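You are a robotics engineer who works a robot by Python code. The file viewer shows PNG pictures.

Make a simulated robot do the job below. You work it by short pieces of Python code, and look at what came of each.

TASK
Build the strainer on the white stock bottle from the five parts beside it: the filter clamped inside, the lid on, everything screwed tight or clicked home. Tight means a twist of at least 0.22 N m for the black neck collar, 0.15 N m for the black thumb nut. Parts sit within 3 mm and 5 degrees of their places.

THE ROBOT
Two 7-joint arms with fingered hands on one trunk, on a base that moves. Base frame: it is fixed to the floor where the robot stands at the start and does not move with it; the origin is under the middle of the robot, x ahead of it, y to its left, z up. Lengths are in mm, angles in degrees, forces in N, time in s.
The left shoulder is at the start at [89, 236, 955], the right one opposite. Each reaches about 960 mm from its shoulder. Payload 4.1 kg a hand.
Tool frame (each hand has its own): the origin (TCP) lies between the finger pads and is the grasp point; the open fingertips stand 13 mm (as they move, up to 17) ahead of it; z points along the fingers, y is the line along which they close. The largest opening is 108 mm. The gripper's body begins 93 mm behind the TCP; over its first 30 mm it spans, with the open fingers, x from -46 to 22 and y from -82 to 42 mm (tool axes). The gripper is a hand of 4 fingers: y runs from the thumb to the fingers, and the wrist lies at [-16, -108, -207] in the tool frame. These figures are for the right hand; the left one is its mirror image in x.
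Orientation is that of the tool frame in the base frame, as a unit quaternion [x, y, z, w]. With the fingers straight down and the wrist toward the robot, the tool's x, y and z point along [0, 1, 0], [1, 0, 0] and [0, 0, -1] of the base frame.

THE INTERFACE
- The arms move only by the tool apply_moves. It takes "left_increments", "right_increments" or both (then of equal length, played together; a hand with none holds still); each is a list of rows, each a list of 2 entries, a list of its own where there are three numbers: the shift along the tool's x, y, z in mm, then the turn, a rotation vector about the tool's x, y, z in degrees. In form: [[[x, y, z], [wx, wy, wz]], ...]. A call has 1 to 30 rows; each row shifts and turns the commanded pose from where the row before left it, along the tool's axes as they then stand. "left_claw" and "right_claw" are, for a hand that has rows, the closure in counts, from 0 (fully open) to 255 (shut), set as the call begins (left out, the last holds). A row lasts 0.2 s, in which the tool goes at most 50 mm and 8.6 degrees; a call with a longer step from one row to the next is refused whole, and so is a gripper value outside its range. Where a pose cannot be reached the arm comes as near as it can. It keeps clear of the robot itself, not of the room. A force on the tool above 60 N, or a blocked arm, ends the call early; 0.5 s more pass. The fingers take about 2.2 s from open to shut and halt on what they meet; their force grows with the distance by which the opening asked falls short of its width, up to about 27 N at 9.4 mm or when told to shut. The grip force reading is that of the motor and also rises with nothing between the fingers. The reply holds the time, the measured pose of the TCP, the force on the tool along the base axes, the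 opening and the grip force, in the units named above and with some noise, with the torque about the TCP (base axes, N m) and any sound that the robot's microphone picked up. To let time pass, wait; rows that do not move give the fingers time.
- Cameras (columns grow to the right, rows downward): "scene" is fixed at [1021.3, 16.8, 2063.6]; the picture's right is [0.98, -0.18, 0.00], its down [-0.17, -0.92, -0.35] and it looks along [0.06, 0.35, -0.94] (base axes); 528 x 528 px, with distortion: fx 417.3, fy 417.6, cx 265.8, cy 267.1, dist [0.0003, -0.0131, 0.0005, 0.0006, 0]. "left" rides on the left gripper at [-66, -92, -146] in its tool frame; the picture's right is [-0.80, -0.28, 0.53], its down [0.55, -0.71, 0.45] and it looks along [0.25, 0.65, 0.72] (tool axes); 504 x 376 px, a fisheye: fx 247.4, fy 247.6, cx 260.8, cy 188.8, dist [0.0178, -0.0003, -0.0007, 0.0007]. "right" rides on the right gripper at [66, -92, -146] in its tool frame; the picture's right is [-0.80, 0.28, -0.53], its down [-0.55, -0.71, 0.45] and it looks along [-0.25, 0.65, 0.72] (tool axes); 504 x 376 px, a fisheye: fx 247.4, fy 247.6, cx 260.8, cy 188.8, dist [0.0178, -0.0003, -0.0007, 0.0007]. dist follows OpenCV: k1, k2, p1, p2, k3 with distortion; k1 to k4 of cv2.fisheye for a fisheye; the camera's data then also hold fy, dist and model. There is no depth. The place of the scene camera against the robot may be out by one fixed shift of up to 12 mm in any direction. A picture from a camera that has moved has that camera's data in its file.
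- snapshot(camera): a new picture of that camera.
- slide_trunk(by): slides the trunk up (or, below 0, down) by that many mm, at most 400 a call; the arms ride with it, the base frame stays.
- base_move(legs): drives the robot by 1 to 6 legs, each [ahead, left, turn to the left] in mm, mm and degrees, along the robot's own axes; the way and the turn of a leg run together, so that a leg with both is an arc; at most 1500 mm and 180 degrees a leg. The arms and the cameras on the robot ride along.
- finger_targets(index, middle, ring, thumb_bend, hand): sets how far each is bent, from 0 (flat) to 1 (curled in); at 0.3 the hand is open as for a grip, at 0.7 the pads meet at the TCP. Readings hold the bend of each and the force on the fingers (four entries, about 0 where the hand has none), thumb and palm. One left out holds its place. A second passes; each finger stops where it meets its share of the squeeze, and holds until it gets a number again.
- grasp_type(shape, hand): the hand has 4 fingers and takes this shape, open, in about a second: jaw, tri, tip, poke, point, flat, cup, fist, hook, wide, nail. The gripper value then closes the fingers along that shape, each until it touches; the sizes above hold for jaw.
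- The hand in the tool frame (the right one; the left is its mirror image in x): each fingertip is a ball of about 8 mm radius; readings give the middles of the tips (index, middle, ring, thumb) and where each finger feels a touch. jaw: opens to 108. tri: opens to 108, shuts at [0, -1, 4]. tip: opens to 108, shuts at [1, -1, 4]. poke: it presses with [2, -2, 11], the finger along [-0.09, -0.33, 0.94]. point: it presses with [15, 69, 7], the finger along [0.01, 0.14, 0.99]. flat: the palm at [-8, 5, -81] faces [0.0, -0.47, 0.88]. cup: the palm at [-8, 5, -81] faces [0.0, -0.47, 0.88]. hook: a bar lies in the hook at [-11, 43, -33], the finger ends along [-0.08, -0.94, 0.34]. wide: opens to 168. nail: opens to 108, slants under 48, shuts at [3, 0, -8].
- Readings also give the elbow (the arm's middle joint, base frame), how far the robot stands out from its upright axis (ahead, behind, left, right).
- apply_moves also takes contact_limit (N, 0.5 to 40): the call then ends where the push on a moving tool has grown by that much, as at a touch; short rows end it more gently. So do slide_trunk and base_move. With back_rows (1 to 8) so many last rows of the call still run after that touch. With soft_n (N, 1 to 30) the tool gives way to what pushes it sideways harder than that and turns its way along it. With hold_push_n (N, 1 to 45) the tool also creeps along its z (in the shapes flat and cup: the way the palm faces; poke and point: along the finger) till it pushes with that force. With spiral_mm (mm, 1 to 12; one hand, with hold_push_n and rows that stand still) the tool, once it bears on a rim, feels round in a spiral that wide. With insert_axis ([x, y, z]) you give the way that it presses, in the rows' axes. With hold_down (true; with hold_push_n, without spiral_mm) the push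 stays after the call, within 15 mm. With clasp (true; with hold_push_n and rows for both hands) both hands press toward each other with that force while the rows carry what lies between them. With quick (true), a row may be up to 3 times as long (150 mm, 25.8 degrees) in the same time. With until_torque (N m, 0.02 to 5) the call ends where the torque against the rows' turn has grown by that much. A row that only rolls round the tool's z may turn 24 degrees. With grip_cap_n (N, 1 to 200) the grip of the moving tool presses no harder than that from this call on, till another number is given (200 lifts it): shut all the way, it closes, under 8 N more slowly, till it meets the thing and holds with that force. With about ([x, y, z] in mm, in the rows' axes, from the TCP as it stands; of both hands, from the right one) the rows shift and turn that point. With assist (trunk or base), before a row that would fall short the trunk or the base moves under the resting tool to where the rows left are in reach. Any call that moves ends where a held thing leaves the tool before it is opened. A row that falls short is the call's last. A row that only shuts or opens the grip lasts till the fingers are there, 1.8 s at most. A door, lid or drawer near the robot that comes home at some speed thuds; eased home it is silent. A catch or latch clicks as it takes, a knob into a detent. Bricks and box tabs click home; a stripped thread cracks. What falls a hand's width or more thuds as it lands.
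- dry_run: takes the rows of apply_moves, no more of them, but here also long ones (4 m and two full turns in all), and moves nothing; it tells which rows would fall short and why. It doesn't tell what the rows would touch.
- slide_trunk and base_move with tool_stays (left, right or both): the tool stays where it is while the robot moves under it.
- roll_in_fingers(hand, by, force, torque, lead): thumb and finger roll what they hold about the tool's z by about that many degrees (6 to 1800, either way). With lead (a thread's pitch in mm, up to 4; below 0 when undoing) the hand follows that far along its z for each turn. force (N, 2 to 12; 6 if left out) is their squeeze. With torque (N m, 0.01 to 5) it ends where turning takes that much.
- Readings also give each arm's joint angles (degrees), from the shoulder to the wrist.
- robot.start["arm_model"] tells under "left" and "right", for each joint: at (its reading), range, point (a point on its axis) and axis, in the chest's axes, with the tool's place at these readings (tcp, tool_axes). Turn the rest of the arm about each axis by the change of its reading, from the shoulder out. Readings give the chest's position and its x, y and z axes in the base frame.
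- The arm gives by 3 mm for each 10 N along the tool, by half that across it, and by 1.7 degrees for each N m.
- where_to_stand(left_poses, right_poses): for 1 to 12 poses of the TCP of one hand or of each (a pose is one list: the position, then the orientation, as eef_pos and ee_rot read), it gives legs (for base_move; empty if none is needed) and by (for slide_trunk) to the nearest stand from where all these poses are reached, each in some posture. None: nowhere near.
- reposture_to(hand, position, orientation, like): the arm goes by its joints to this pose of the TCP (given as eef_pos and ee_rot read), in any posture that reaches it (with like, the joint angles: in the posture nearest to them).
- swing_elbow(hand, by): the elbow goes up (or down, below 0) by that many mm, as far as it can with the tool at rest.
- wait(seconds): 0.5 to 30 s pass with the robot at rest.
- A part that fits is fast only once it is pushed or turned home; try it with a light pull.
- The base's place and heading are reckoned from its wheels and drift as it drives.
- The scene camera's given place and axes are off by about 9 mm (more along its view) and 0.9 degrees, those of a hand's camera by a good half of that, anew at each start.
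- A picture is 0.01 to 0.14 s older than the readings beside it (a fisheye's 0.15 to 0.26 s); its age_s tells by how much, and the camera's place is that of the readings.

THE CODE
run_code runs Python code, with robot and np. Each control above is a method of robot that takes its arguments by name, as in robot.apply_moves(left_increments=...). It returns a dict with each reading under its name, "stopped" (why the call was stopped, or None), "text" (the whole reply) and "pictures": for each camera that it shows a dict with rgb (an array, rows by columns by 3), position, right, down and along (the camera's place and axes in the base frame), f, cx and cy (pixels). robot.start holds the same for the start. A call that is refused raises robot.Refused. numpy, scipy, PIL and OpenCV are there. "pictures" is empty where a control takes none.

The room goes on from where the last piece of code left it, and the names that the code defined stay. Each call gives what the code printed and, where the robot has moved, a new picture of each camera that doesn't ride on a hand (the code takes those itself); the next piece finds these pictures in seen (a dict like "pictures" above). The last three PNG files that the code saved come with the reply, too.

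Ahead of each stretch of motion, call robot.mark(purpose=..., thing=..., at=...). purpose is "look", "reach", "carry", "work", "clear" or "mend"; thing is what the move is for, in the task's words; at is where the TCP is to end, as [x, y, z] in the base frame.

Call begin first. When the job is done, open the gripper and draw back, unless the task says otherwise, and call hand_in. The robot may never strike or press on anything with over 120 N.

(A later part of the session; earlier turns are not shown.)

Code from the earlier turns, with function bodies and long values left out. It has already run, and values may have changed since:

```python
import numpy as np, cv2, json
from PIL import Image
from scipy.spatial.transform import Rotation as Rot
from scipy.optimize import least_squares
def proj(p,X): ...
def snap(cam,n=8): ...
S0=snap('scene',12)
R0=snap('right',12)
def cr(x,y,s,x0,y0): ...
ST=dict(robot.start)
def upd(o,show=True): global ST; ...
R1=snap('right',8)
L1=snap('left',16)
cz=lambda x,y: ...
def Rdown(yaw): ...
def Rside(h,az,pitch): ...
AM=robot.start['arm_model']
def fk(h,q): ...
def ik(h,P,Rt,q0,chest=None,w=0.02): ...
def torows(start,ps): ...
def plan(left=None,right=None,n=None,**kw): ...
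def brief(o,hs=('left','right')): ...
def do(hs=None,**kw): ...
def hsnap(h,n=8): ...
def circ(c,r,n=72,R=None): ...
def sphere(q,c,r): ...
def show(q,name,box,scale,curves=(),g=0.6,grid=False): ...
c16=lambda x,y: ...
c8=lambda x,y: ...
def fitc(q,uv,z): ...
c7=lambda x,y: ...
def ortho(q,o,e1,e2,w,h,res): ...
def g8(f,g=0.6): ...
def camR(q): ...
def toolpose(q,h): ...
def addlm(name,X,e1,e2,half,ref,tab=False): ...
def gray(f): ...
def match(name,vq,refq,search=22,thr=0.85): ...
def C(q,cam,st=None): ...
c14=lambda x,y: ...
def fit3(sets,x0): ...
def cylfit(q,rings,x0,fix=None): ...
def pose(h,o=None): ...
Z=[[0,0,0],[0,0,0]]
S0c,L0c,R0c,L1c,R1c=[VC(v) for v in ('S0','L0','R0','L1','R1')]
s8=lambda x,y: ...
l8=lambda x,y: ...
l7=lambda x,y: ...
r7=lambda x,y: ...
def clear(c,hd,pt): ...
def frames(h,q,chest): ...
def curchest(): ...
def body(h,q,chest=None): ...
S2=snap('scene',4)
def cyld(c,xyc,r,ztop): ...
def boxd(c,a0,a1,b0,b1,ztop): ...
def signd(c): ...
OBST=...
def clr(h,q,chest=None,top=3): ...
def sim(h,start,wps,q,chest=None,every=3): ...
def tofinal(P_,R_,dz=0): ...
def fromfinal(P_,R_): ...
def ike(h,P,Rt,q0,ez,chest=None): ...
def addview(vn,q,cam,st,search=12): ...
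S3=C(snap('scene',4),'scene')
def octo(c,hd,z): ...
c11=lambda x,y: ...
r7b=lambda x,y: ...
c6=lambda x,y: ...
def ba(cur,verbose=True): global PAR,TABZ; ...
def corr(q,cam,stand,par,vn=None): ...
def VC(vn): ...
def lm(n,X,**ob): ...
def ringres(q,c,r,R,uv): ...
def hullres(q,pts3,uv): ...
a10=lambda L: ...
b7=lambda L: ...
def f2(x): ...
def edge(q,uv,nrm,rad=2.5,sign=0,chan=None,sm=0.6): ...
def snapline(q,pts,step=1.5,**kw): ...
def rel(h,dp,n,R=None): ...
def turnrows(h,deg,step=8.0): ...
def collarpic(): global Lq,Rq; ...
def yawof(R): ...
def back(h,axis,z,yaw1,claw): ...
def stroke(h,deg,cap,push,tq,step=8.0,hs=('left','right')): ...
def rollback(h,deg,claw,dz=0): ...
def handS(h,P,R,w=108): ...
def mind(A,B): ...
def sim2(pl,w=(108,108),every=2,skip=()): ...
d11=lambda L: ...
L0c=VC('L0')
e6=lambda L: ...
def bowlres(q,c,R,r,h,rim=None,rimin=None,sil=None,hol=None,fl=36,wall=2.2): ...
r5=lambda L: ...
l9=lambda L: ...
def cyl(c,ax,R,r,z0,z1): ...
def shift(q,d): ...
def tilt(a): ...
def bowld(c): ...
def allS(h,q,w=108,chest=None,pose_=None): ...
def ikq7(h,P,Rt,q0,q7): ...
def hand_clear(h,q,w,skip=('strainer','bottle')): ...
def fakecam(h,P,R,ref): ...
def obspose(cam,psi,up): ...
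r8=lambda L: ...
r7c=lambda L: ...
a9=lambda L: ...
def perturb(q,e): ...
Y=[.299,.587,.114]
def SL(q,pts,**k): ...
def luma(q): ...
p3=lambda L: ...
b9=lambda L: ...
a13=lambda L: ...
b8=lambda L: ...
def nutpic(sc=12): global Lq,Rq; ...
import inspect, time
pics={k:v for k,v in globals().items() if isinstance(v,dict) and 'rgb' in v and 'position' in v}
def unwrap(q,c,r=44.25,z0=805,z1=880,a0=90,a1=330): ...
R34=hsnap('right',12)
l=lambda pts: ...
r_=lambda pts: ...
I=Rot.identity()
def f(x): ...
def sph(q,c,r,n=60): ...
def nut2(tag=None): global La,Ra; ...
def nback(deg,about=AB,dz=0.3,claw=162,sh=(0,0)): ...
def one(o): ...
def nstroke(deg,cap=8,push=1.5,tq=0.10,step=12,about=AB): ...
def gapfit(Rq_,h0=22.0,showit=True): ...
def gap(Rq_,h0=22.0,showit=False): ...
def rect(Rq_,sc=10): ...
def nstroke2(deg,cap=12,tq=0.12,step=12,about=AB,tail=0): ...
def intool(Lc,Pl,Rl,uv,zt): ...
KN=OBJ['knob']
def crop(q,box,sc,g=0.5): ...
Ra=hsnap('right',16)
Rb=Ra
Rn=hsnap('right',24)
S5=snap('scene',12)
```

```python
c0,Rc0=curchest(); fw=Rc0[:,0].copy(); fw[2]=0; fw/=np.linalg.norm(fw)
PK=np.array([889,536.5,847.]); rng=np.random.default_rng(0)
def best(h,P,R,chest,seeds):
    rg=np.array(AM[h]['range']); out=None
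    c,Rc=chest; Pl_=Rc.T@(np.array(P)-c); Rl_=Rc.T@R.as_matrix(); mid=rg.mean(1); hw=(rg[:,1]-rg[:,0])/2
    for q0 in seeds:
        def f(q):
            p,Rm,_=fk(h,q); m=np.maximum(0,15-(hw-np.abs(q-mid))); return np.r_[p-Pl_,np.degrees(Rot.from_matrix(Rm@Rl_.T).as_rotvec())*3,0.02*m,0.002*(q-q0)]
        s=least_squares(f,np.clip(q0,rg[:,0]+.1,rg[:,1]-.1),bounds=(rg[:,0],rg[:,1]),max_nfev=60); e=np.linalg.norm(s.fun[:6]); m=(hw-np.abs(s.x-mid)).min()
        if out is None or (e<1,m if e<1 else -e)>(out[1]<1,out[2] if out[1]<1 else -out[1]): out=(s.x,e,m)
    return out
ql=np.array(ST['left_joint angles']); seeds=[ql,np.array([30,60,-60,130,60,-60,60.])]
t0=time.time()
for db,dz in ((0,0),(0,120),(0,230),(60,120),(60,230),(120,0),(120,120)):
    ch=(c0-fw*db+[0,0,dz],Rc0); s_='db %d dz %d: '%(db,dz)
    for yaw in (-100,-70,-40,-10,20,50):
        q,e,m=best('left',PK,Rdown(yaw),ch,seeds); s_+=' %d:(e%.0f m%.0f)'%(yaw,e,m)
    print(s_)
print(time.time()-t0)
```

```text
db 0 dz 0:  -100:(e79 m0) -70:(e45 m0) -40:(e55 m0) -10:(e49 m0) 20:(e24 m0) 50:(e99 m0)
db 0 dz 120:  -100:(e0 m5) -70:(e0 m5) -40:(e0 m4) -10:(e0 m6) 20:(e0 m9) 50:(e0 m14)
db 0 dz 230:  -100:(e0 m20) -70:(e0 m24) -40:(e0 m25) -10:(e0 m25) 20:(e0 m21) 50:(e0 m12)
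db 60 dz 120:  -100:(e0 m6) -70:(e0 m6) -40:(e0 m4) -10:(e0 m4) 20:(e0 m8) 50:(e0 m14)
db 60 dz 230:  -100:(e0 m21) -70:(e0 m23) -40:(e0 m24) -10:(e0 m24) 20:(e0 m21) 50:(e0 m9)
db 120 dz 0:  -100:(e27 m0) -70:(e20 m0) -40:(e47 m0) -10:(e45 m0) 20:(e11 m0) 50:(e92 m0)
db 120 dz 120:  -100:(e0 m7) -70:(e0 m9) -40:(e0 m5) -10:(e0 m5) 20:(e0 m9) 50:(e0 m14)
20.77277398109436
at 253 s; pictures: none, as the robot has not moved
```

```python
Pr,Rr=pose('right'); qr=np.array(ST['right_joint angles'])
for dz in (120,150,180,210):
    ch=(c0+[0,0,dz],Rc0); q,e,pts=ik('right',Pr,Rr,qr,ch); print(dz,np.round(q),round(e,1),np.round(pts[3]))
    for yaw in (-90,-60,-30,0,30):
        q,e,m=best('left',PK,Rdown(yaw),ch,seeds); F,tcp,Rt=frames('left',q,ch); print('    ',yaw,np.round(q),'e%.0f m%.0f'%(e,m),'elbow',np.round(F[3][0]),'wrist',np.round(F[5][0]),clr('left',q,ch,2))
for yaw in (-60,-30,0):
    o=robot.where_to_stand(left_poses=[list(PK)+Rdown(yaw).as_quat().tolist(),[1422,256,1035]+Rdown(-20).as_quat().tolist()],right_poses=[Pr.tolist()+Rr.as_quat().tolist()]); print(yaw,o['text'][:300])
```

```text
120 [ 39.  12. -16.  51.  91. -49.  -4.] 0.0 [1003.   61. 1043.]
     -90 [  41.   67. -132.  139.  -39.  -37.   61.] e0 m5 elbow [1040.  913. 1201.] wrist [ 905.  645. 1054.] [('lid', 96), ('green', 136)]
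     -60 [  25.   66. -123.  139.  -47.  -58.   80.] e0 m5 elbow [ 979.  928. 1156.] wrist [ 849.  638. 1054.] [('lid', 96), ('table', 144)]
     -30 [  18.   56. -124.  140.  -49.  -86.   99.] e0 m4 elbow [ 952.  901. 1094.] wrist [ 803.  605. 1054.] [('lid', 96), ('green', 135)]
     0 [-21.  46. -83. 137. -52. -88.  89.] e0 m7 elbow [ 728.  882. 1052.] wrist [ 781.  553. 1054.] [('lid', 96), ('table', 144)]
     30 [ -32.   29.  -72.  133.  -56. -100.   97.] e0 m11 elbow [ 643.  795. 1021.] wrist [ 787.  496. 1054.] [('lid', 96), ('table', 144)]
150 [ 42.   9. -11.  38.  94. -51. -16.] 0.1 [1024.   79. 1087.]
     -90 [  30.   68. -121.  135.  -34.  -33.   53.] e0 m9 elbow [1003.  926. 1207.] wrist [ 905.  645. 1054.] [('lid', 96), ('table', 144)]
     -60 [  24.   64. -122.  134.  -48.  -56.   83.] e0 m10 elbow [ 978.  922. 1173.] wrist [ 849.  638. 1054.] [('lid', 96), ('table', 144)]
     -30 [  18.   55. -123.  134.  -48.  -83.  102.] e0 m10 elbow [ 954.  895. 1118.] wrist [ 803.  605. 1054.] [('lid', 96), ('table', 144)]
     0 [-21.  46. -82. 132. -51. -85.  93.] e0 m12 elbow [ 732.  881. 1080.] wrist [ 781.  553. 1054.] [('lid', 96), ('table', 144)]
     30 [ -27.   32.  -74.  129.  -53. -100.  104.] e0 m15 elbow [ 671.  809. 1045.] wrist [ 787.  496. 1054.] [('lid', 96), ('table', 144)]
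180 [ 48.   6.   1.  21.  90. -53. -29.] 6.1 [1053.   99. 1145.]
     -90 [  21.   67. -110.  130.  -28.  -30.   44.] e0 m14 elbow [ 966.  933. 1214.] wrist [ 905.  645. 1054.] [('lid', 96), ('table', 144)]
     -60 [  17.   63. -114.  129.  -48.  -50.   82.] e0 m15 elbow [ 951.  926. 1189.] wrist [ 849.  638. 1054.] [('lid', 96), ('table', 144)]
     -30 [  16.   54. -120.  129.  -48.  -79.  104.] e0 m15 elbow [ 946.  893. 1141.] wrist [ 803.  605. 1054.] [('lid', 96), ('table', 144)]
     0 [-17.  46. -85. 127. -50. -84.  99.] e0 m17 elbow [ 756.  881. 1104.] wrist [ 781.  553. 1054.] [('lid', 96), ('table', 144)]
     30 [ -23.   34.  -77.  125.  -49. -100.  111.] e0 m15 elbow [ 700.  818. 1070.] wrist [ 787.  496. 1054.] [('lid', 96), ('table', 144)]
210 [ 47.   5.   1.  21.  90. -50. -31.] 18.3 [1046.  103. 1166.]
     -90 [ 10.  65. -99. 127. -19. -27.  32.] e0 m17 elbow [ 923.  936. 1220.] wrist [ 905.  645. 1054.] [('lid', 96), ('table', 144)]
     -60 [  17.   61. -114.  123.  -49.  -48.   85.] e0 m21 elbow [ 951.  917. 1206.] wrist [ 849.  638. 1054.] [('lid', 96), ('table', 144)]
     -30 [-13.  55. -85. 123. -49. -58.  85.] e0 m21 elbow [ 794.  918. 1168.] wrist [ 803.  605. 1054.] [('lid', 96), ('table', 144)]
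     0 [-15.  45. -86. 122. -49. -82. 103.] e0 m22 elbow [ 766.  877. 1128.] wrist [ 781.  553. 1054.] [('lid', 96), ('table', 144)]
     30 [ -19.   35.  -81.  120.  -45. -100.  118.] e0 m15 elbow [ 729.  823. 1094.] wrist [ 787.  496. 1054.] [('lid', 96), ('table', 144)]
-60 legs: [[225.0, -225.0, 0.0], [0.0, 0.0, 15.0]]
by: 0.0
-30 legs: [[225.0, -225.0, 0.0], [0.0, 0.0, 15.0]]
by: 0.0
0 legs: [[225.0, -225.0, 0.0], [0.0, 0.0, 15.0]]
by: 0.0
at 253 s; pictures: scene
```

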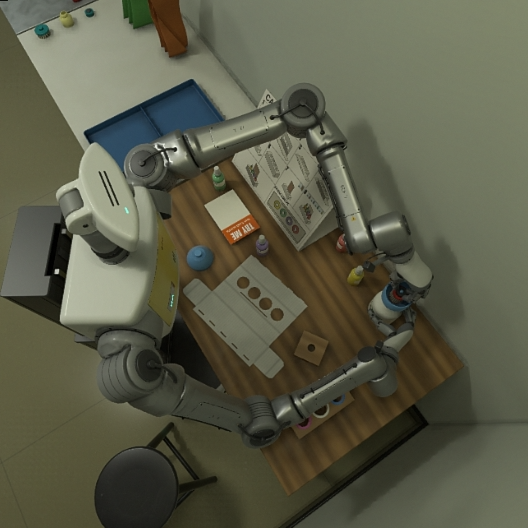

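```python
for yaw in (-90,-70,-50):
    rows=torows(pose('left'),[(np.array([1400,270,1100.]),Rdown(-50)),(np.array([1100,430,1020.]),Rdown(-55)),(np.array([900,530,920.]),Rdown(yaw)),(PK,Rdown(yaw))])
    print(yaw,robot.dry_run(left_increments=rows)['text'][:700],'\n')
for nm in ('L1','R1','L2','L3'):
    q=globals()[nm]; print(nm,proj(q,[889,536.5,830]))
```

```text
-90 left hand would fall short: row 2, 3, 4 (row 2: joint 3, 4 at its end (1 is at the shoulder); short by 77.0 mm and 1.0 degrees; the last pose is in reach with the trunk moved by 50.0 mm; with assist the robot looks for a place from which the rows are in reach)
left fingertips at the last pose, as now bent (base frame): [[880.0, 524.0, 842.0], [900.0, 524.0, 843.0], [917.0, 544.0, 918.0], [891.0, 558.0, 844.0]] 

-70 left hand would fall short: row 2, 3, 4 (row 2: joint 3, 4 at its end (1 is at the shoulder); short by 77.0 mm and 1.0 degrees; the last pose is in reach with the trunk moved by 100.0 mm; with assist the robot looks for a place from which the rows are in reach)
left fingertips at the last pose, as now bent (base frame): [[886.0, 522.0, 842.0], [905.0, 528.0, 843.0], [914.0, 553.0, 918.0], [885.0, 557.0, 844.0]] 

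-50 left hand would fall short: row 2, 3, 4 (row 2: joint 3, 4 at its end (1 is at the shoulder); short by 77.0 mm and 1.0 degrees; the last pose is in reach with the trunk moved by 100.0 mm; with assist the robot looks for a place from which the rows are in reach)
left fingertips at the last pose, as now bent (base frame): [[893.0, 521.0, 842.0], [908.0, 534.0, 843.0], [908.0, 560.0, 918.0], [879.0, 554.0, 844.0]] 

L1 [[497.1  248.84]]
R1 [[ 50.79 290.75]]
L2 [[464.84 429.45]]
L3 [[492.03 509.65]]
at 253 s; pictures: scene
```

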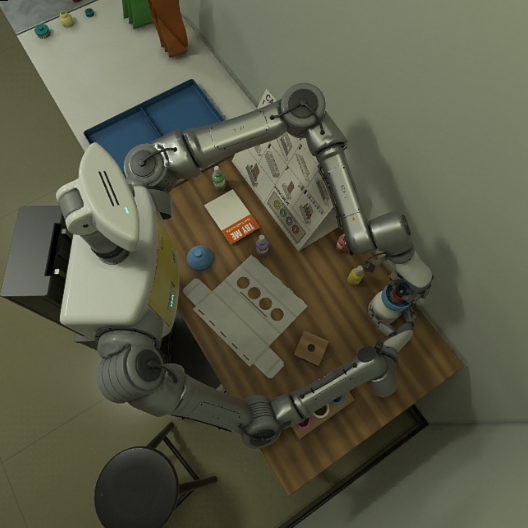

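```python
robot.mark(purpose='clear',thing='black thumb nut',at=[1422,257,1151])
o=do(left_increments=[Z,[[0,0,-8],[0,0,0]]],left_claw=140,hs=['left','right'])
robot.mark(purpose='reach',thing='lid',at=[1422,257,1159])
o=upd(robot.slide_trunk(by=140,tool_stays='right'),False); brief(o); print(o['chest position'])
Ra=hsnap('right',10); gap(Ra,18.3); Image.fromarray(rect(Ra)).save('b.png')
La=hsnap('left',8); Image.fromarray(crop(La,(0,0,504,376),2,0.7)).save('a.png')
```

```text
t 255.4 stopped: None
left [1420.7  257.9 1019.4] yaw -47.1 z [-0.001, 0.002, -1.0] F [0.3, 0.0, 0.0] T [0.03, -0.01, -0.03] w 48.3 grip 0.0 ff [0.0, 0.1, 0.0, 0.0, 0.0, 0.1]
   q [96.4, 41.2, -93.4, 95.7, 72.8, -43.6, 48.7] elbow [1211.0, 654.0, 1294.8] tips [[-10.2, 32.4, 3.8], [10.3, 31.6, 3.8], [27.1, -8.7, -59.7], [3.5, -32.6, 3.5]]
right [1423.4  255.3  855.1] yaw 3.3 z [-0.055, 0.908, -0.414] F [0.3, 1.0, -0.7] T [-0.01, 0.07, -0.05] w 92.1 grip 13.6 ff [6.2, 5.5, 0.2, 0.1, 11.4, 0.1]
   q [36.7, 20.5, -22.6, 77.8, 80.9, -48.0, 24.9] elbow [984.0, 12.1, 927.2] tips [[8.9, 54.8, 6.2], [-9.2, 48.4, 5.0], [-27.4, 47.9, 0.3], [-6.4, -51.0, 2.8]]
  > right_touch: [[10.6, 41.4, -11.9], [-8.7, 42.9, 3.8], -, [-6.3, -45.6, 3.8]]
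  > left joints allow a turn about the tool's z of: [80.0, -130.0]
  > stops so far: 1
t 258.2 stopped: None
left [1421.   258.9 1160.3] yaw -47.1 z [-0.001, 0.002, -1.0] F [-0.9, -0.6, 0.8] T [0.01, 0.0, 0.03] w 48.3 grip 0.1 ff [0.1, 0.1, 0.0, 0.1, 0.1, 0.1]
   q [96.4, 41.3, -93.6, 95.8, 72.7, -43.5, 48.9] elbow [1208.5, 654.0, 1436.4] tips [[-10.2, 32.4, 3.8], [10.3, 31.6, 3.8], [27.1, -8.7, -59.7], [3.5, -32.6, 3.5]]
right [1423.4  255.7  854.8] yaw 3.3 z [-0.055, 0.908, -0.414] F [-0.1, -0.2, 2.7] T [0.0, 0.1, 0.0] w 92.1 grip 14.3 ff [5.7, 5.5, 0.2, 0.0, 11.9, 0.0]
   q [40.1, 11.5, -16.2, 45.8, 94.5, -49.2, -9.7] elbow [1009.0, 65.2, 1069.4] tips [[8.9, 54.8, 6.2], [-9.2, 48.4, 5.0], [-27.4, 47.9, 0.3], [-6.4, -51.0, 2.8]]
  > right_touch: [[9.6, 40.5, -13.0], [-8.9, 43.1, 3.2], -, [-6.6, -45.7, 4.7]]
  > stops so far: 1
[713.5, 391.2, 1337.0]
rim edge 1.1 nut top 19.2 -> 18.1 over rim
at 258 s; pictures: scene, b.png, a.png
```

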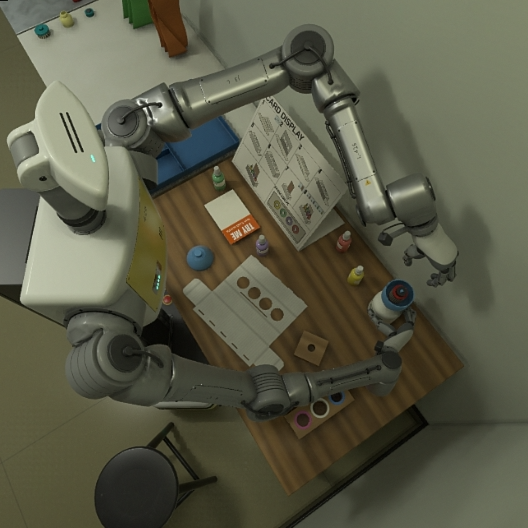

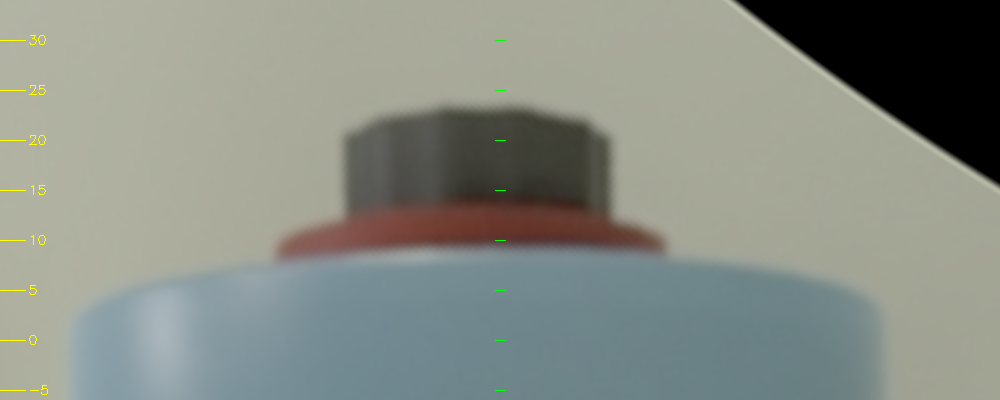

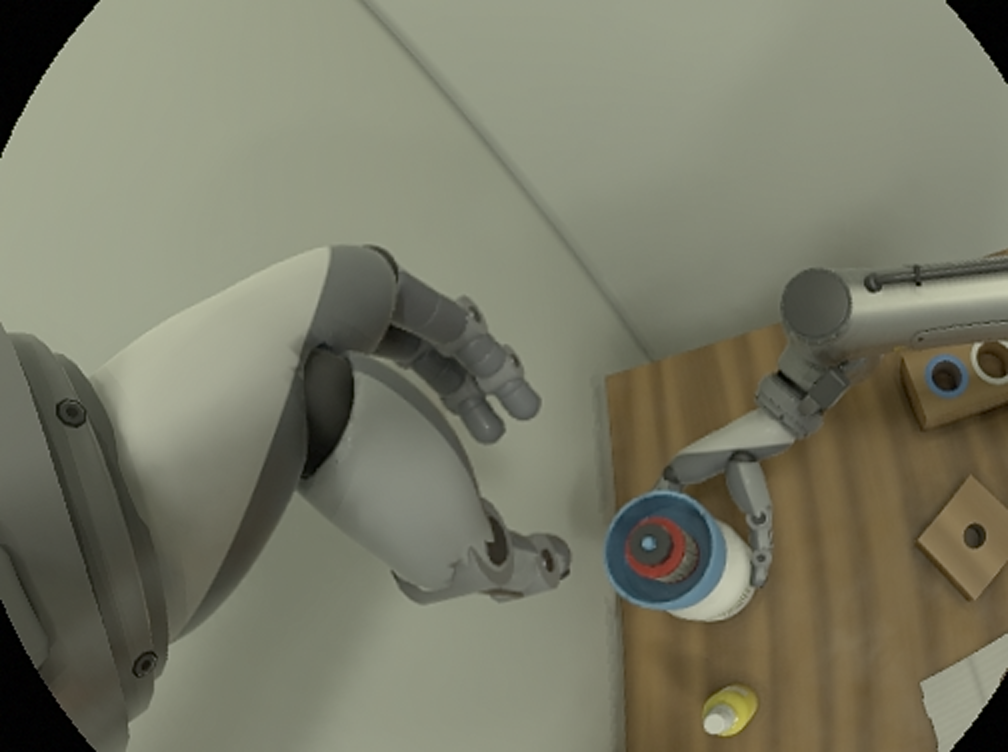

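```python
wl=[(np.array([1250,350,1065.]),Rdown(-62)),(np.array([1060,440,960.]),Rdown(-88)),(np.array([950,500,905.]),Rdown(-105)),(np.array([889,536.5,882.]),Rdown(-110))]
PL2=plan(left=wl,vmax=46)
sim2(PL2,w=(48,92),every=1)
print(robot.dry_run(**PL2)['text'][:500])
rows=PL2['left_increments']+[[[0,0,20],[0,0,0]]]*2; print(robot.dry_run(left_increments=rows)['text'][:500])
```

```text
0 LR 177 | l [1406  267 1150] q[ 95  43 -94  99  71 -42  49] elbz 1429 [('wall', 86), ('strainer', 124)]
1 LR 160 | l [1373  285 1132] q[ 93  47 -94 107  65 -42  52] elbz 1420 [('wall', 103), ('strainer', 108)]
2 LR 152 | l [1340  303 1114] q[ 90  50 -95 114  59 -42  54] elbz 1408 [('wall', 100), ('strainer', 102)]
3 LR 153 | l [1307  321 1096] q[ 87  53 -95 120  54 -42  56] elbz 1395 [('wall', 99), ('filter', 107)]
4 LR 163 | l [1274  338 1078] q[ 83  56 -96 125  48 -42  57] elbz 1380 [('wall', 100), ('strainer', 114)]
5 LR 181 | l [1241  355 1060] q[ 80  58 -96 130  43 -42  57] elbz 1365 [('wall', 101), ('strainer', 134)]
6 LR 203 | l [1208  371 1041] q[ 76  60 -98 134  38 -41  55] elbz 1351 [('wall', 101), ('yellow', 148)]
7 LR 220 | l [1174  386 1023] q[  73   62 -100  138   33  -40   52] elbz 1336 [('wall', 103), ('purple', 144)]
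8 LR 230 | l [1140  401 1004] q[  69   63 -102  140   28  -39   49] elbz 1321 [('wall', 105), ('purple', 110)]
9 LR 230 | l [1107  417  985] q[  65   64 -104  143   23  -38   46] elbz 1305 [('purple', 81), ('wall', 109)]
10 LR 238 | l [1073  433  967] q[  64   65 -110  144   15  -35   46] elbz 1301 [('purple', 59), ('wall', 111)]
11 LR 254 | l [1040  450  949] q[  65   65 -119  144    5  -32   48] elbz 1303 [('purple', 50), ('wall', 111)]
12 LR 272 | l [1007  468  932] q[  63   65 -124  144   -2  -30   46] elbz 1293 [('purple', 61), ('lid', 109)]
13 LR 292 | l [973 487 915] q[  60   66 -128  144   -6  -29   41] elbz 1280 [('lid', 73), ('purple', 87)]
14 LR 317 | l [940 506 901] q[  56   66 -131  144  -11  -28   37] elbz 1267 [('lid', 43), ('table', 87)]
15 LR 344 | l [906 526 888] q[  51   67 -134  143  -17  -29   34] elbz 1253 [('lid', 25), ('table', 74)]
16 LR 358 | l [889 536 882] q[  49   68 -135  143  -19  -28   33] elbz 1248 [('lid', 19), ('table', 68)]
every row is in reach
left fingertips at the last pose, as now bent (base frame): [[868.0, 508.0, 878.0], [886.0, 501.0, 878.0], [916.0, 533.0, 942.0], [902.0, 565.0, 879.0]]
every row is in reach
left fingertips at the last pose, as now bent (base frame): [[868.0, 508.0, 838.0], [886.0, 501.0, 838.0], [916.0, 533.0, 902.0], [902.0, 565.0, 839.0]]
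at 258 s; pictures: scene
```

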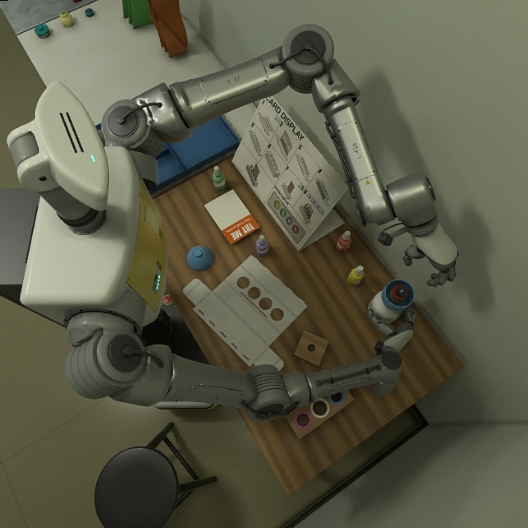

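```python
wl=[(np.array([1250,335,1055.]),Rdown(-64)),(np.array([1065,405,942.]),Rdown(-94)),(np.array([955,485,895.]),Rdown(-113)),(np.array([889,536.5,878.]),Rdown(-120))]
PL2=plan(left=wl,vmax=46)
sim2(PL2,w=(48,92),every=2)
d=robot.dry_run(**PL2)['text']; print(d[:100])
if d.startswith('every row'):
    robot.mark(purpose='reach',thing='lid',at=[889,536.5,878])
    o=do(hs=['left','right'],**PL2)
    L40=hsnap('left',12); L40c=C(L40,'left'); Image.fromarray(crop(L40,(0,0,504,376),2,0.7)).save('a.png')
    show(L40c,'b.png',(215,180,365,330),6,[circ(KN,10.5),circ([KN[0],KN[1],800],43)],g=0.6)
```

```text
0 LR 175 | l [1406  266 1149] q[ 95  43 -94  99  71 -42  49] elbz 1428 [('wall', 86), ('strainer', 123)]
2 LR 143 | l [1339  297 1108] q[ 90  49 -95 113  59 -41  54] elbz 1404 [('strainer', 95), ('filter', 99)]
4 LR 149 | l [1271  326 1068] q[ 83  54 -96 124  47 -41  56] elbz 1372 [('wall', 99), ('strainer', 105)]
6 LR 181 | l [1203  352 1025] q[ 76  56 -99 132  38 -39  52] elbz 1339 [('wall', 99), ('yellow', 143)]
8 LR 204 | l [1134  376  981] q[  69   57 -103  137   29  -37   45] elbz 1304 [('wall', 101), ('purple', 114)]
10 LR 214 | l [1066  404  943] q[  63   58 -109  140   21  -34   37] elbz 1275 [('purple', 69), ('wall', 107)]
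12 LR 255 | l [1002  448  913] q[  59   61 -117  142   14  -31   27] elbz 1260 [('purple', 68), ('table', 99)]
14 LR 310 | l [938 498 890] q[  54   64 -126  144    6  -29   17] elbz 1252 [('lid', 35), ('table', 76)]
16 LR 358 | l [889 536 878] q[  51   67 -134  144   -4  -27   14] elbz 1248 [('lid', 15), ('table', 64)]
every row is in reach
left fingertips at the last pose, as now bent (base frame): [[864.0, 512.0, 87
t 262.8 stopped: None
left [888.2 533.5 879.8] yaw -120.0 z [-0.002, -0.006, -1.0] F [0.3, -0.2, 0.0] T [0.0, -0.01, 0.01] w 48.3 grip 0.0 ff [0.0, 0.1, 0.0, 0.0, 0.0, 0.0]
   q [52.3, 65.0, -135.8, 143.8, -7.9, -27.7, 18.6] elbow [1084.0, 883.1, 1249.5] tips [[-10.2, 32.4, 3.8], [10.3, 31.6, 3.8], [27.1, -8.7, -59.7], [3.5, -32.6, 3.5]]
right [1424.4  256.7  855.2] yaw 3.4 z [-0.056, 0.908, -0.415] F [0.5, 0.4, 1.5] T [-0.01, 0.08, 0.01] w 92.1 grip 13.6 ff [6.2, 5.5, 0.2, 0.1, 11.8, 0.0]
   q [40.4, 11.4, -16.2, 45.0, 94.8, -49.2, -10.2] elbow [1010.7, 64.5, 1069.4] tips [[8.9, 54.8, 6.2], [-9.2, 48.4, 5.0], [-27.4, 47.9, 0.3], [-6.4, -51.0, 2.8]]
  > right_touch: [[9.3, 40.9, -13.3], [-9.5, 42.4, 3.9], -, [-5.8, -45.0, 4.0]]
  > left joints allow a turn about the tool's z of: [20.0, -180.0]
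  > stops so far: 1
at 263 s; pictures: scene, a.png, b.png
```

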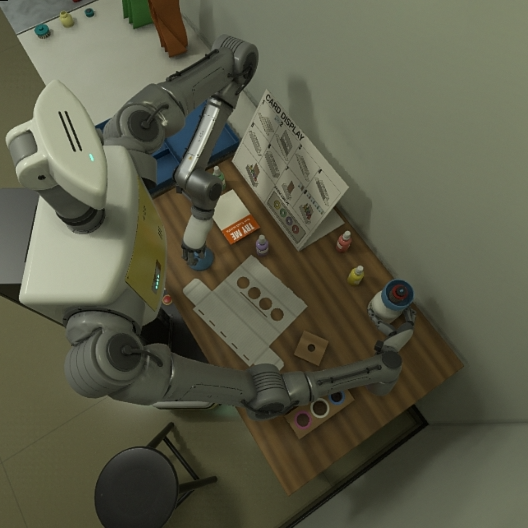

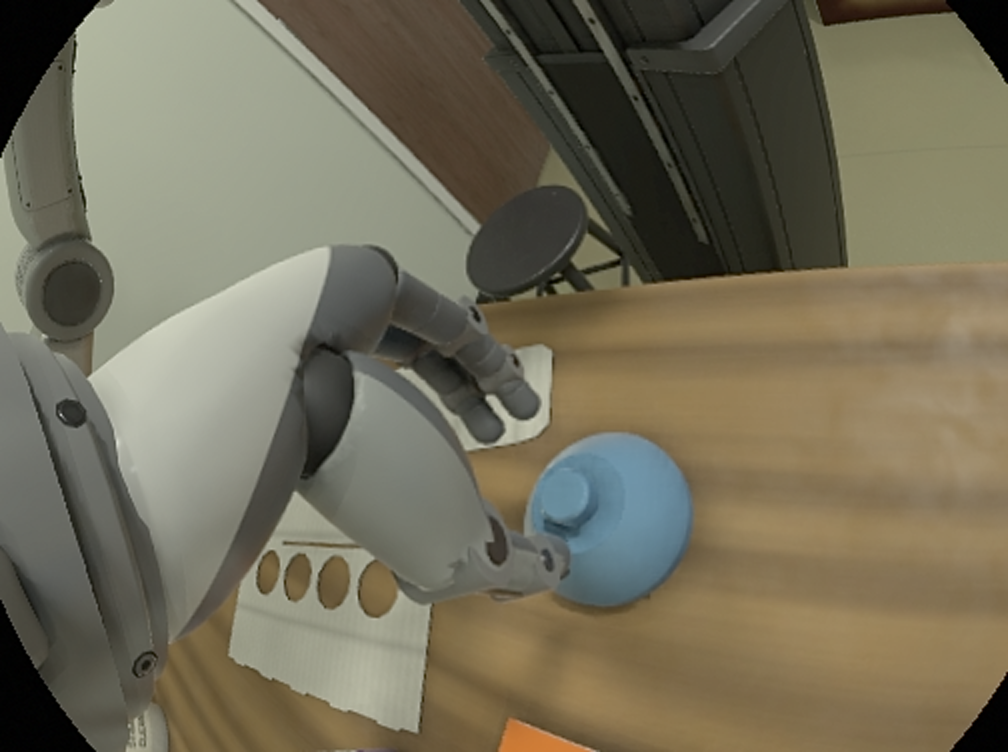

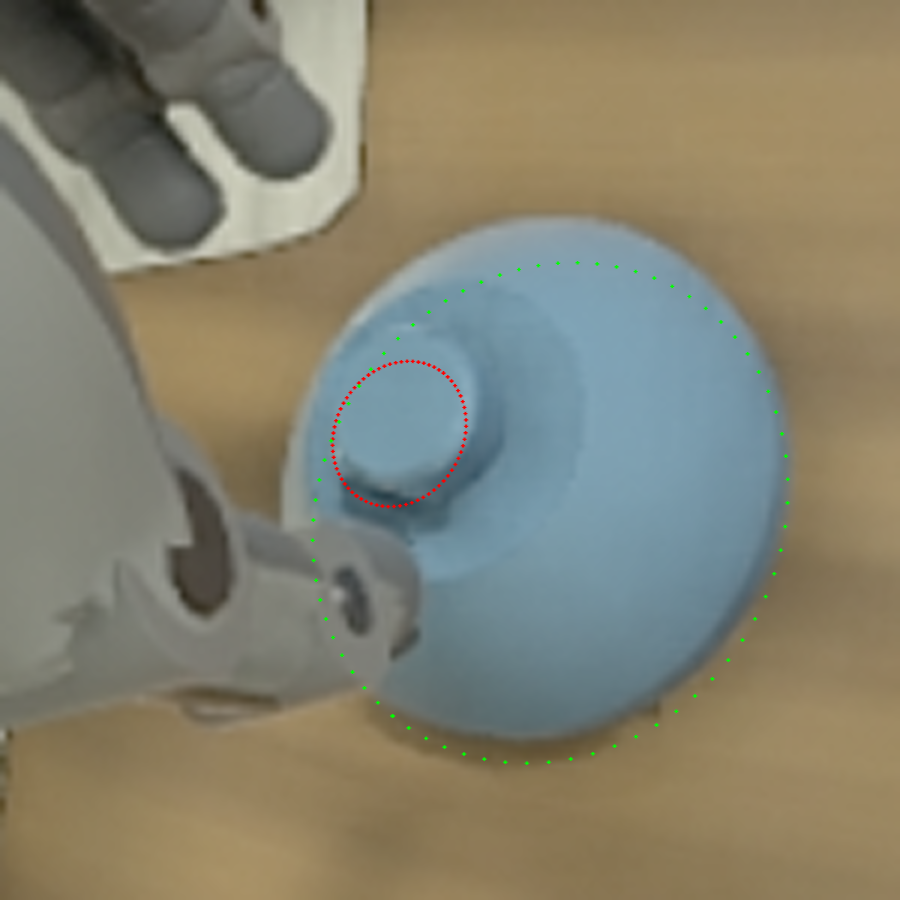

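```python
L40=hsnap('left',32); L40c=C(L40,'left')
y=L40['f32']@np.array(Y); a=np.clip((y[205:315,250:360]-70)/(170-70),0,1)*255
Image.fromarray(cv2.resize(a.astype(np.uint8),None,fx=9,fy=9,interpolation=cv2.INTER_CUBIC)).save('a.png')
ims=[]
for nm,q in (('R1',R1),('L1',L1),('R0',R0),('L0',L0c),('S0',S0)):
    uv=proj(q,[889,536.5,830])[0]; print(nm,uv)
Image.fromarray(np.hstack([crop(R1,(25,265,85,325),8,0.7),crop(S5,(180,238,220,278),12,0.7)])).save('b.png')
for k,v in pics.items():
    if v['model']!='radial':
        uv=proj(v,[889,536.5,830])[0]
        if 0<uv[0]<504 and 0<uv[1]<376 and np.hypot(uv[0]-260,uv[1]-188)<270: print(k,np.round(uv),end='; ')
```

```text
R1 [ 50.79 290.75]
L1 [497.1  248.84]
R0 [50.02 36.69]
L0 [213.24 177.21]
S0 [195.21 259.79]
R0 [50. 37.]; L1 [497. 249.]; R1 [ 51. 291.]; rq [497. 249.]; vn [48. 31.]; L0c [213. 177.]; R0c [48. 31.]; L1c [495. 248.]; R1c [ 47. 288.]; L5 [224. 357.];
at 263 s; pictures: a.png, b.png
```

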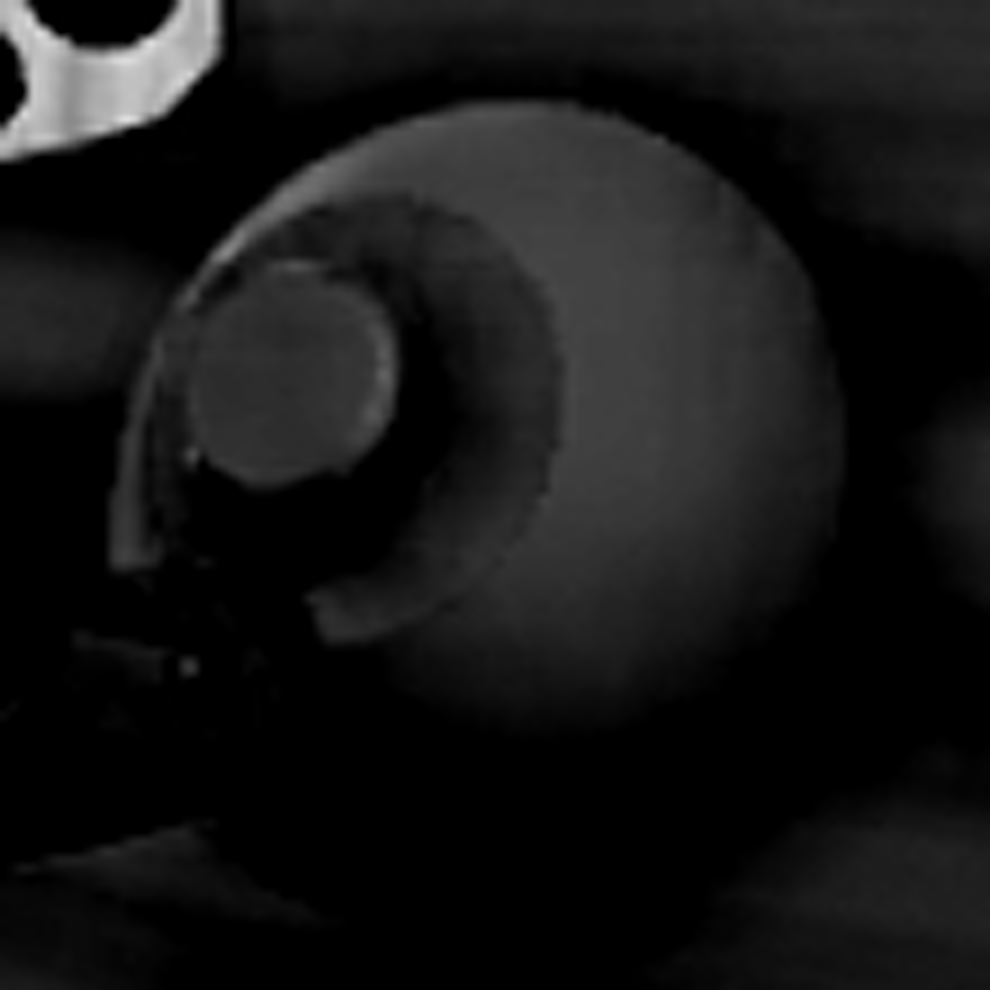

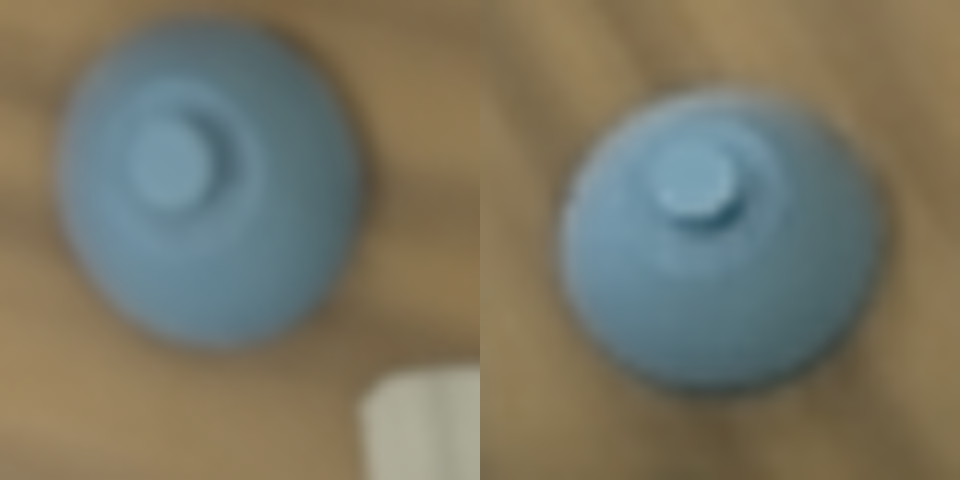

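```python
l9=lambda pts:[cr(x,y,9,250,205) for x,y in pts]; l6=lambda pts:[cr(x,y,6,215,180) for x,y in pts]
eK=SL(L40c,l9([(200,460),(260,488),(340,470),(385,415),(398,350),(365,285),(295,258),(235,280),(195,340)]),step=1.2,rad=1.2)
eP=SL(L40c,l9([(250,245),(310,205),(390,193),(470,220),(535,290),(562,380),(552,490),(505,570),(430,620),(350,640)]),step=2,rad=1.5)
BR=[-1,0,1.]
eRim=snapline(L40c,l6([(560,215),(650,238),(730,305),(780,395),(790,480),(770,570),(720,650),(640,712),(550,738),(460,728),(390,700)]),step=2.5,rad=2,chan=BR)
eRimY=SL(L40c,l6([(500,222),(560,215),(650,238),(700,275)]),step=2.5,rad=1.5)
eKb=SL(L40c,l6([(497,400),(503,440),(488,478),(455,505)]),step=1.5,rad=1.2)
Sc=dict(S5); Sc.update({k:S3[k] for k in ('position','right','down','along')})
s12=lambda pts:[cr(x-480,y,12,180,238) for x,y in pts]; r8=lambda pts:[cr(x,y,8,25,265) for x,y in pts]
sRim=snapline(Sc,s12([(562,230),(580,310),(640,375),(720,395),(810,365),(870,300),(888,230),(860,155)]),step=1.2,rad=1.5,chan=BR)
sK=np.array(s12([(696,180)])); sP=np.array(s12([(705,195)]))
rRim=snapline(R1c,r8([(200,18),(280,42),(345,115),(362,200),(335,290),(270,340),(200,350),(120,310)]),step=1.5,rad=1.5,chan=BR); rK=np.array(r8([(171,163)]))
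def f(v):
    x,y,zk,rk,zp,rp,zr,rr,zb=v[:9]; c=lambda z,d=(0,0):np.array([x+d[0],y+d[1],z])
    return np.r_[ringres(L40c,c(zk),rk,I,eK),ringres(L40c,c(zp),rp,I,eP),ringres(L40c,c(zr),rr,I,eRim+v[13:15]),ringres(L40c,c(zb),rk,I,eKb)*0.5,
      ringres(Sc,c(zr,v[9:11]),rr,I,sRim)*2,(proj(Sc,c(zk,v[9:11]))-sK).ravel()*2,ringres(R1c,c(zr,v[11:13]),rr,I,rRim)*1.5,(proj(R1c,c(zk,v[11:13]))-rK).ravel()*2,(zr-803)*0.3,v[13:15]*1.0]
s=least_squares(f,[887,533,848,11,838,22,803,43,838,0,0,0,0,0,0],loss='soft_l1',f_scale=0.4); LV=s.x; print(np.round(LV,1),np.sqrt(np.mean(s.fun**2)))
x,y,zk,rk,zp,rp,zr,rr,zb=LV[:9]
show(L40c,'b.png',(250,205,360,315),9,[circ([x,y,zk],rk),circ([x,y,zp],rp),circ([x,y,zr],rr),circ([x,y,zb],rk)],g=0.8)
Pl,Rl=toolpose(L40,'left'); print(Pl,'knob top in tool',Rl.inv().apply([x,y,zk]-Pl))
```

```text
[885.1 535.1 849.8  11.3 837.7  22.6 804.8  43.7 838.7   7.5   2.3   8.1
   1.    0.1   0. ] 0.4417993951523676
[887.52 533.16 878.87] knob top in tool [-3.03 -0.65 29.03]
at 263 s; pictures: b.png
```

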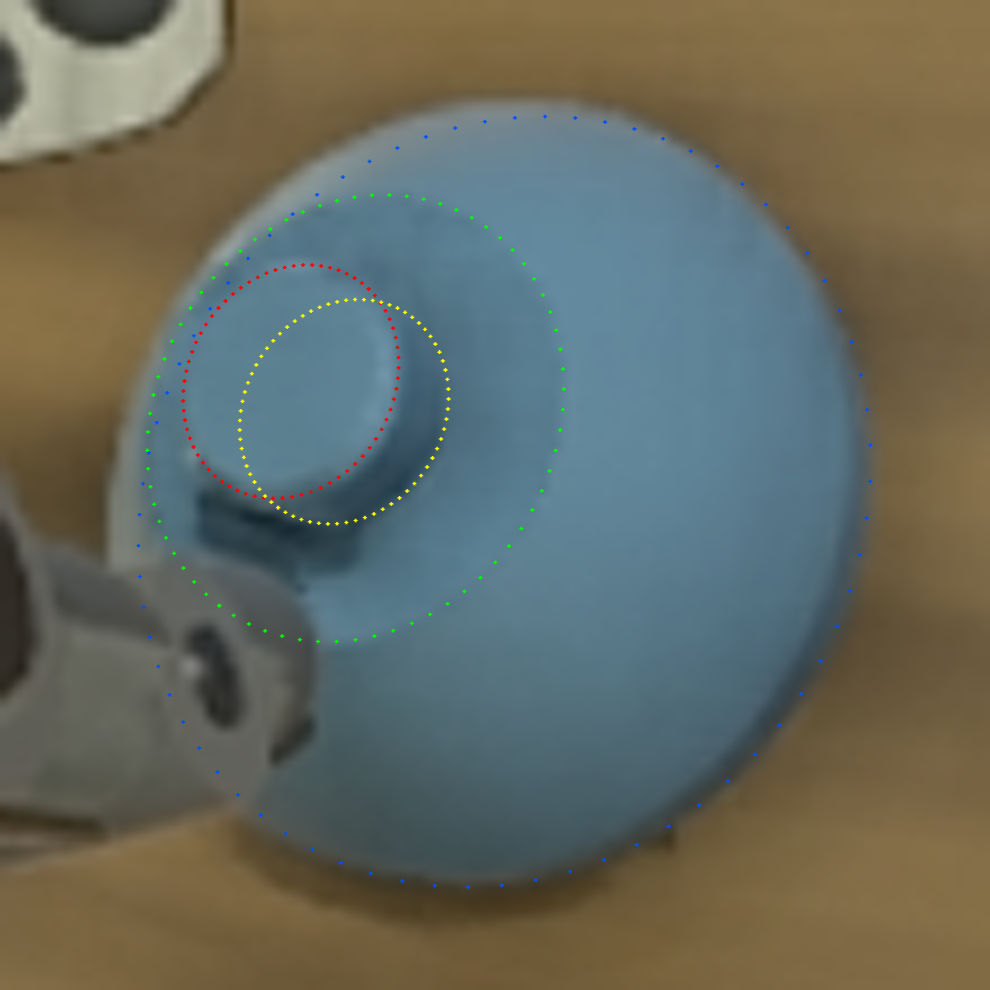

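```python
robot.mark(purpose='reach',thing='lid',at=[886,534,848])
Rt=Rdown(-120); dR=np.degrees((Rl.inv()*Rt).as_rotvec())
rows=[[[-0.5,0.15,10],[float(a) for a in dR/2]]]*2+[[[0,0,6],[0,0,0]]]+[[[0,0,2],[0,0,0]]]*6+[[[0,0,-1.5],[0,0,0]]]
o=do(left_increments=rows,left_claw=175,contact_limit=1.5,back_rows=1)
L41=hsnap('left',16); L41c=C(L41,'left'); Pl,Rl=toolpose(L41,'left'); print(Pl)
show(L41c,'b.png',(215,180,365,330),6,[np.array([Pl+Rl.apply([-1.3,0,0])])],g=0.7)
```

```text
t 266.0 stopped: None
left [887.4 535.6 848.9] yaw -120.0 z [0.001, 0.002, -1.0] F [0.7, 0.4, 0.2] T [-0.01, 0.01, -0.01] w 32.4 grip 0.1 ff [0.0, 0.0, 0.1, 0.0, 0.0, 0.0]
   q [49.0, 63.1, -133.7, 138.9, -8.1, -26.2, 18.8] elbow [1081.4, 883.5, 1226.9] tips [[-9.1, 24.5, 4.8], [9.6, 24.5, 5.4], [27.1, -8.7, -59.7], [1.6, -26.4, 2.6]]
  > right_touch: [[9.8, 39.9, -12.9], [-8.8, 43.0, 3.9], -, [-6.3, -44.7, 4.6]]
  > left joints allow a turn about the tool's z of: [160.0, -190.0]
  > a touch in row 8; it went on from row 10
  > stops so far: 1
[887.43 535.26 849.55]
at 266 s; pictures: scene, b.png
```

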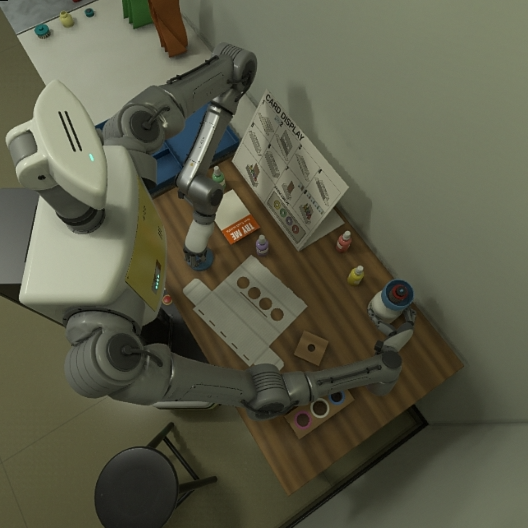

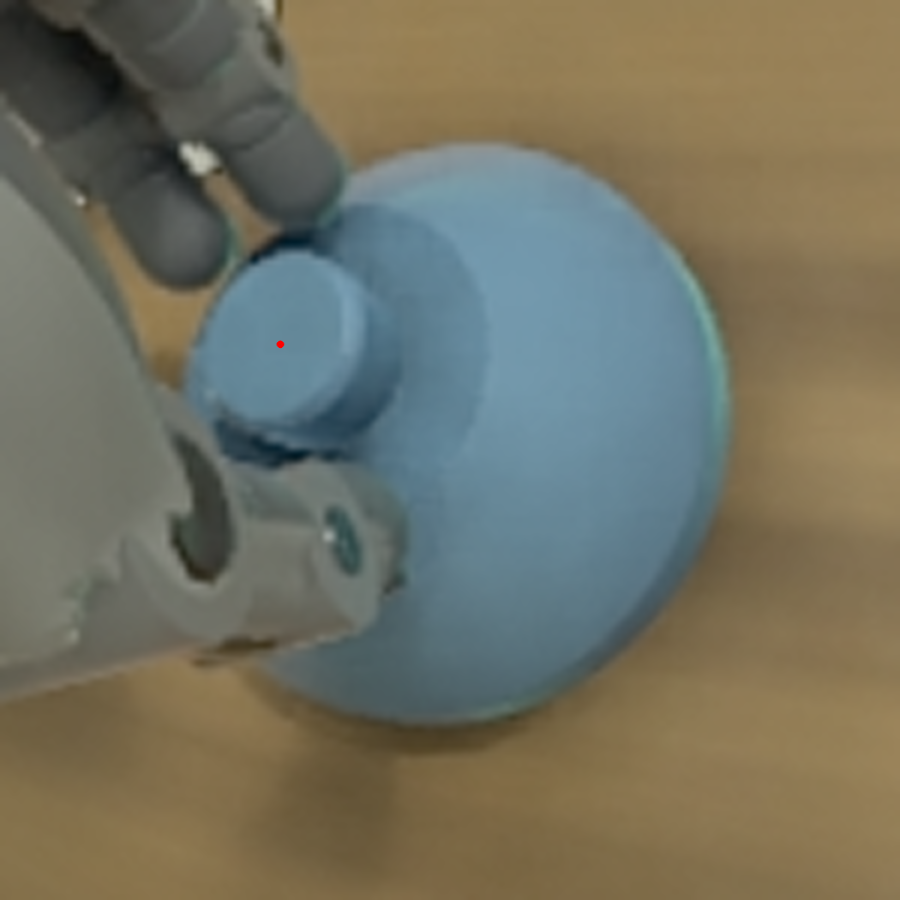

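```python
robot.mark(purpose='reach',thing='lid',at=[887.4,535.3,849.5])
o=do(left_increments=[Z,Z],left_claw=255,grip_cap_n=14)
L42=hsnap('left',16); L42c=C(L42,'left'); P42,R42=toolpose(L42,'left'); print(P42)
show(L42c,'b.png',(215,180,365,330),6,[np.array([P42+R42.apply([-1.3,0,0])])],g=0.7)
```

```text
t 267.1 stopped: None
left [888.5 535.7 850.3] yaw -120.0 z [-0.001, 0.004, -1.0] F [0.6, 0.2, 1.8] T [-0.01, 0.04, -0.01] w 23.2 grip 7.9 ff [4.6, 0.1, 0.0, 0.0, 3.2, 0.0]
   q [49.1, 63.1, -133.7, 139.1, -8.1, -26.2, 18.8] elbow [1081.4, 883.5, 1226.9] tips [[-10.2, 16.1, 4.5], [10.6, 17.0, 3.0], [26.5, -7.1, -63.3], [-0.5, -17.8, 2.6]]
  > left_mean force: [0.08, -0.24, 1.38]
  > left_touch: [[-6.3, 13.4, 8.3], -, -, [-1.6, -12.1, 1.6]]
  > right_mean force: [-0.06, -0.01, 0.5]
  > right_touch: [[9.1, 40.6, -12.4], [-9.4, 43.0, 4.5], -, [-6.6, -45.3, 4.1]]
  > left joints allow a turn about the tool's z of: [160.0, -190.0]
  > stops so far: 1
[888.69 536.11 849.13]
at 267 s; pictures: scene, b.png
```

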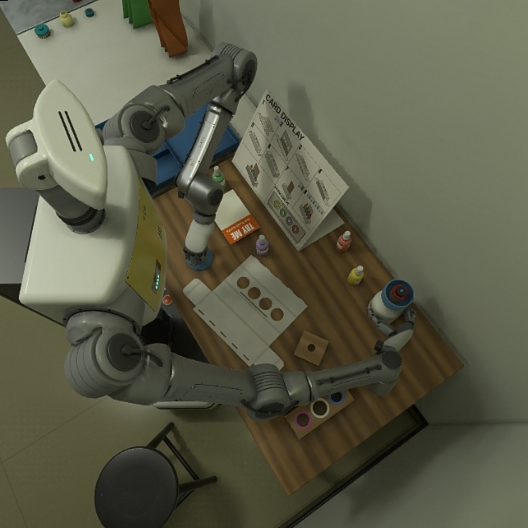

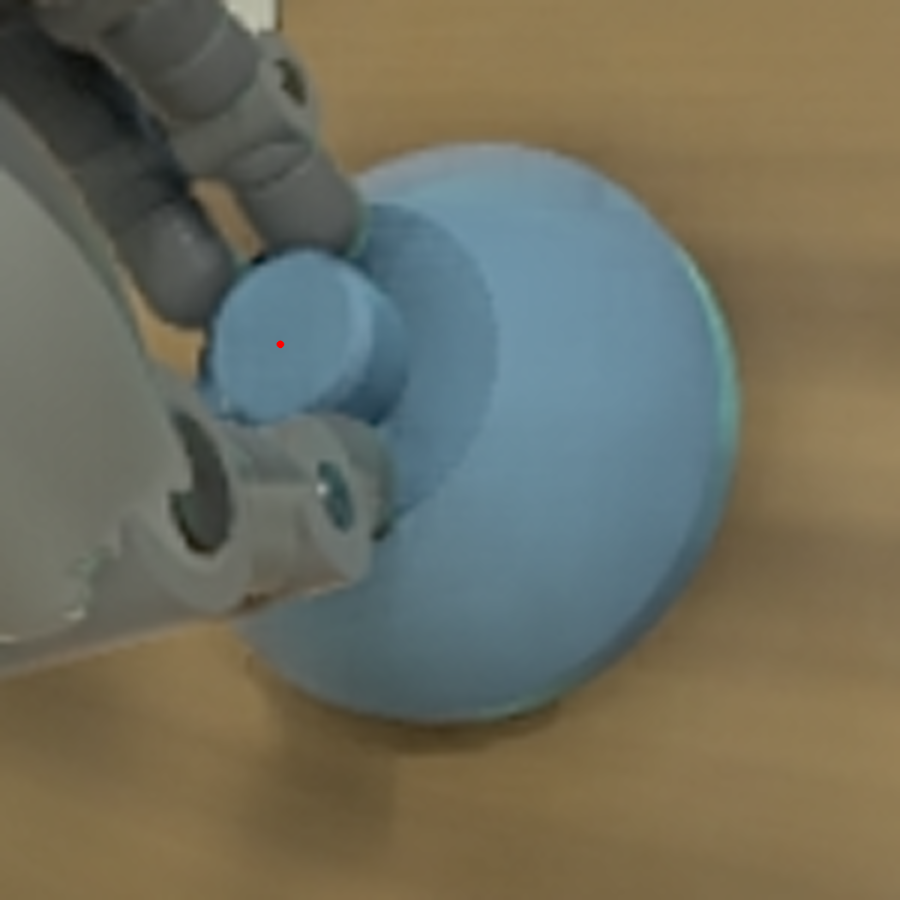

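```python
o=do(left_increments=[[[-0.4,0,-0.8],[0,0,0]],Z,Z],left_claw=255,grip_cap_n=14)
L42=hsnap('left',16); L42c=C(L42,'left'); P42,R42=toolpose(L42,'left'); print(P42)
show(L42c,'b.png',(215,180,365,330),6,[np.array([P42+R42.apply([-1.3,0,0])])],g=0.7)
```

```text
t 268.2 stopped: None
left [888.3 535.6 850.5] yaw -120.0 z [-0.003, 0.003, -1.0] F [0.3, 1.1, 2.1] T [-0.04, 0.1, -0.05] w 19.5 grip 13.7 ff [8.7, 2.1, 0.0, 0.0, 9.7, 0.1]
   q [49.1, 63.2, -133.7, 139.0, -8.1, -26.0, 18.7] elbow [1081.4, 883.5, 1226.9] tips [[-9.0, 15.5, 3.7], [8.7, 13.4, 2.2], [26.8, -4.7, -71.3], [0.2, -17.1, 2.4]]
  > left_mean force: [0.09, 0.33, 2.5]
  > left_touch: [[-7.2, 13.1, 6.5], [6.1, 8.9, 2.3], -, [-0.6, -11.9, 2.1]]
  > right_mean force: [0.29, 0.18, 0.48]
  > right_touch: [[9.9, 41.2, -12.9], [-9.4, 43.5, 3.7], -, [-5.8, -44.7, 3.7]]
  > left joints allow a turn about the tool's z of: [160.0, -190.0]
  > stops so far: 1
[888.49 536.05 849.31]
at 268 s; pictures: scene, b.png
```

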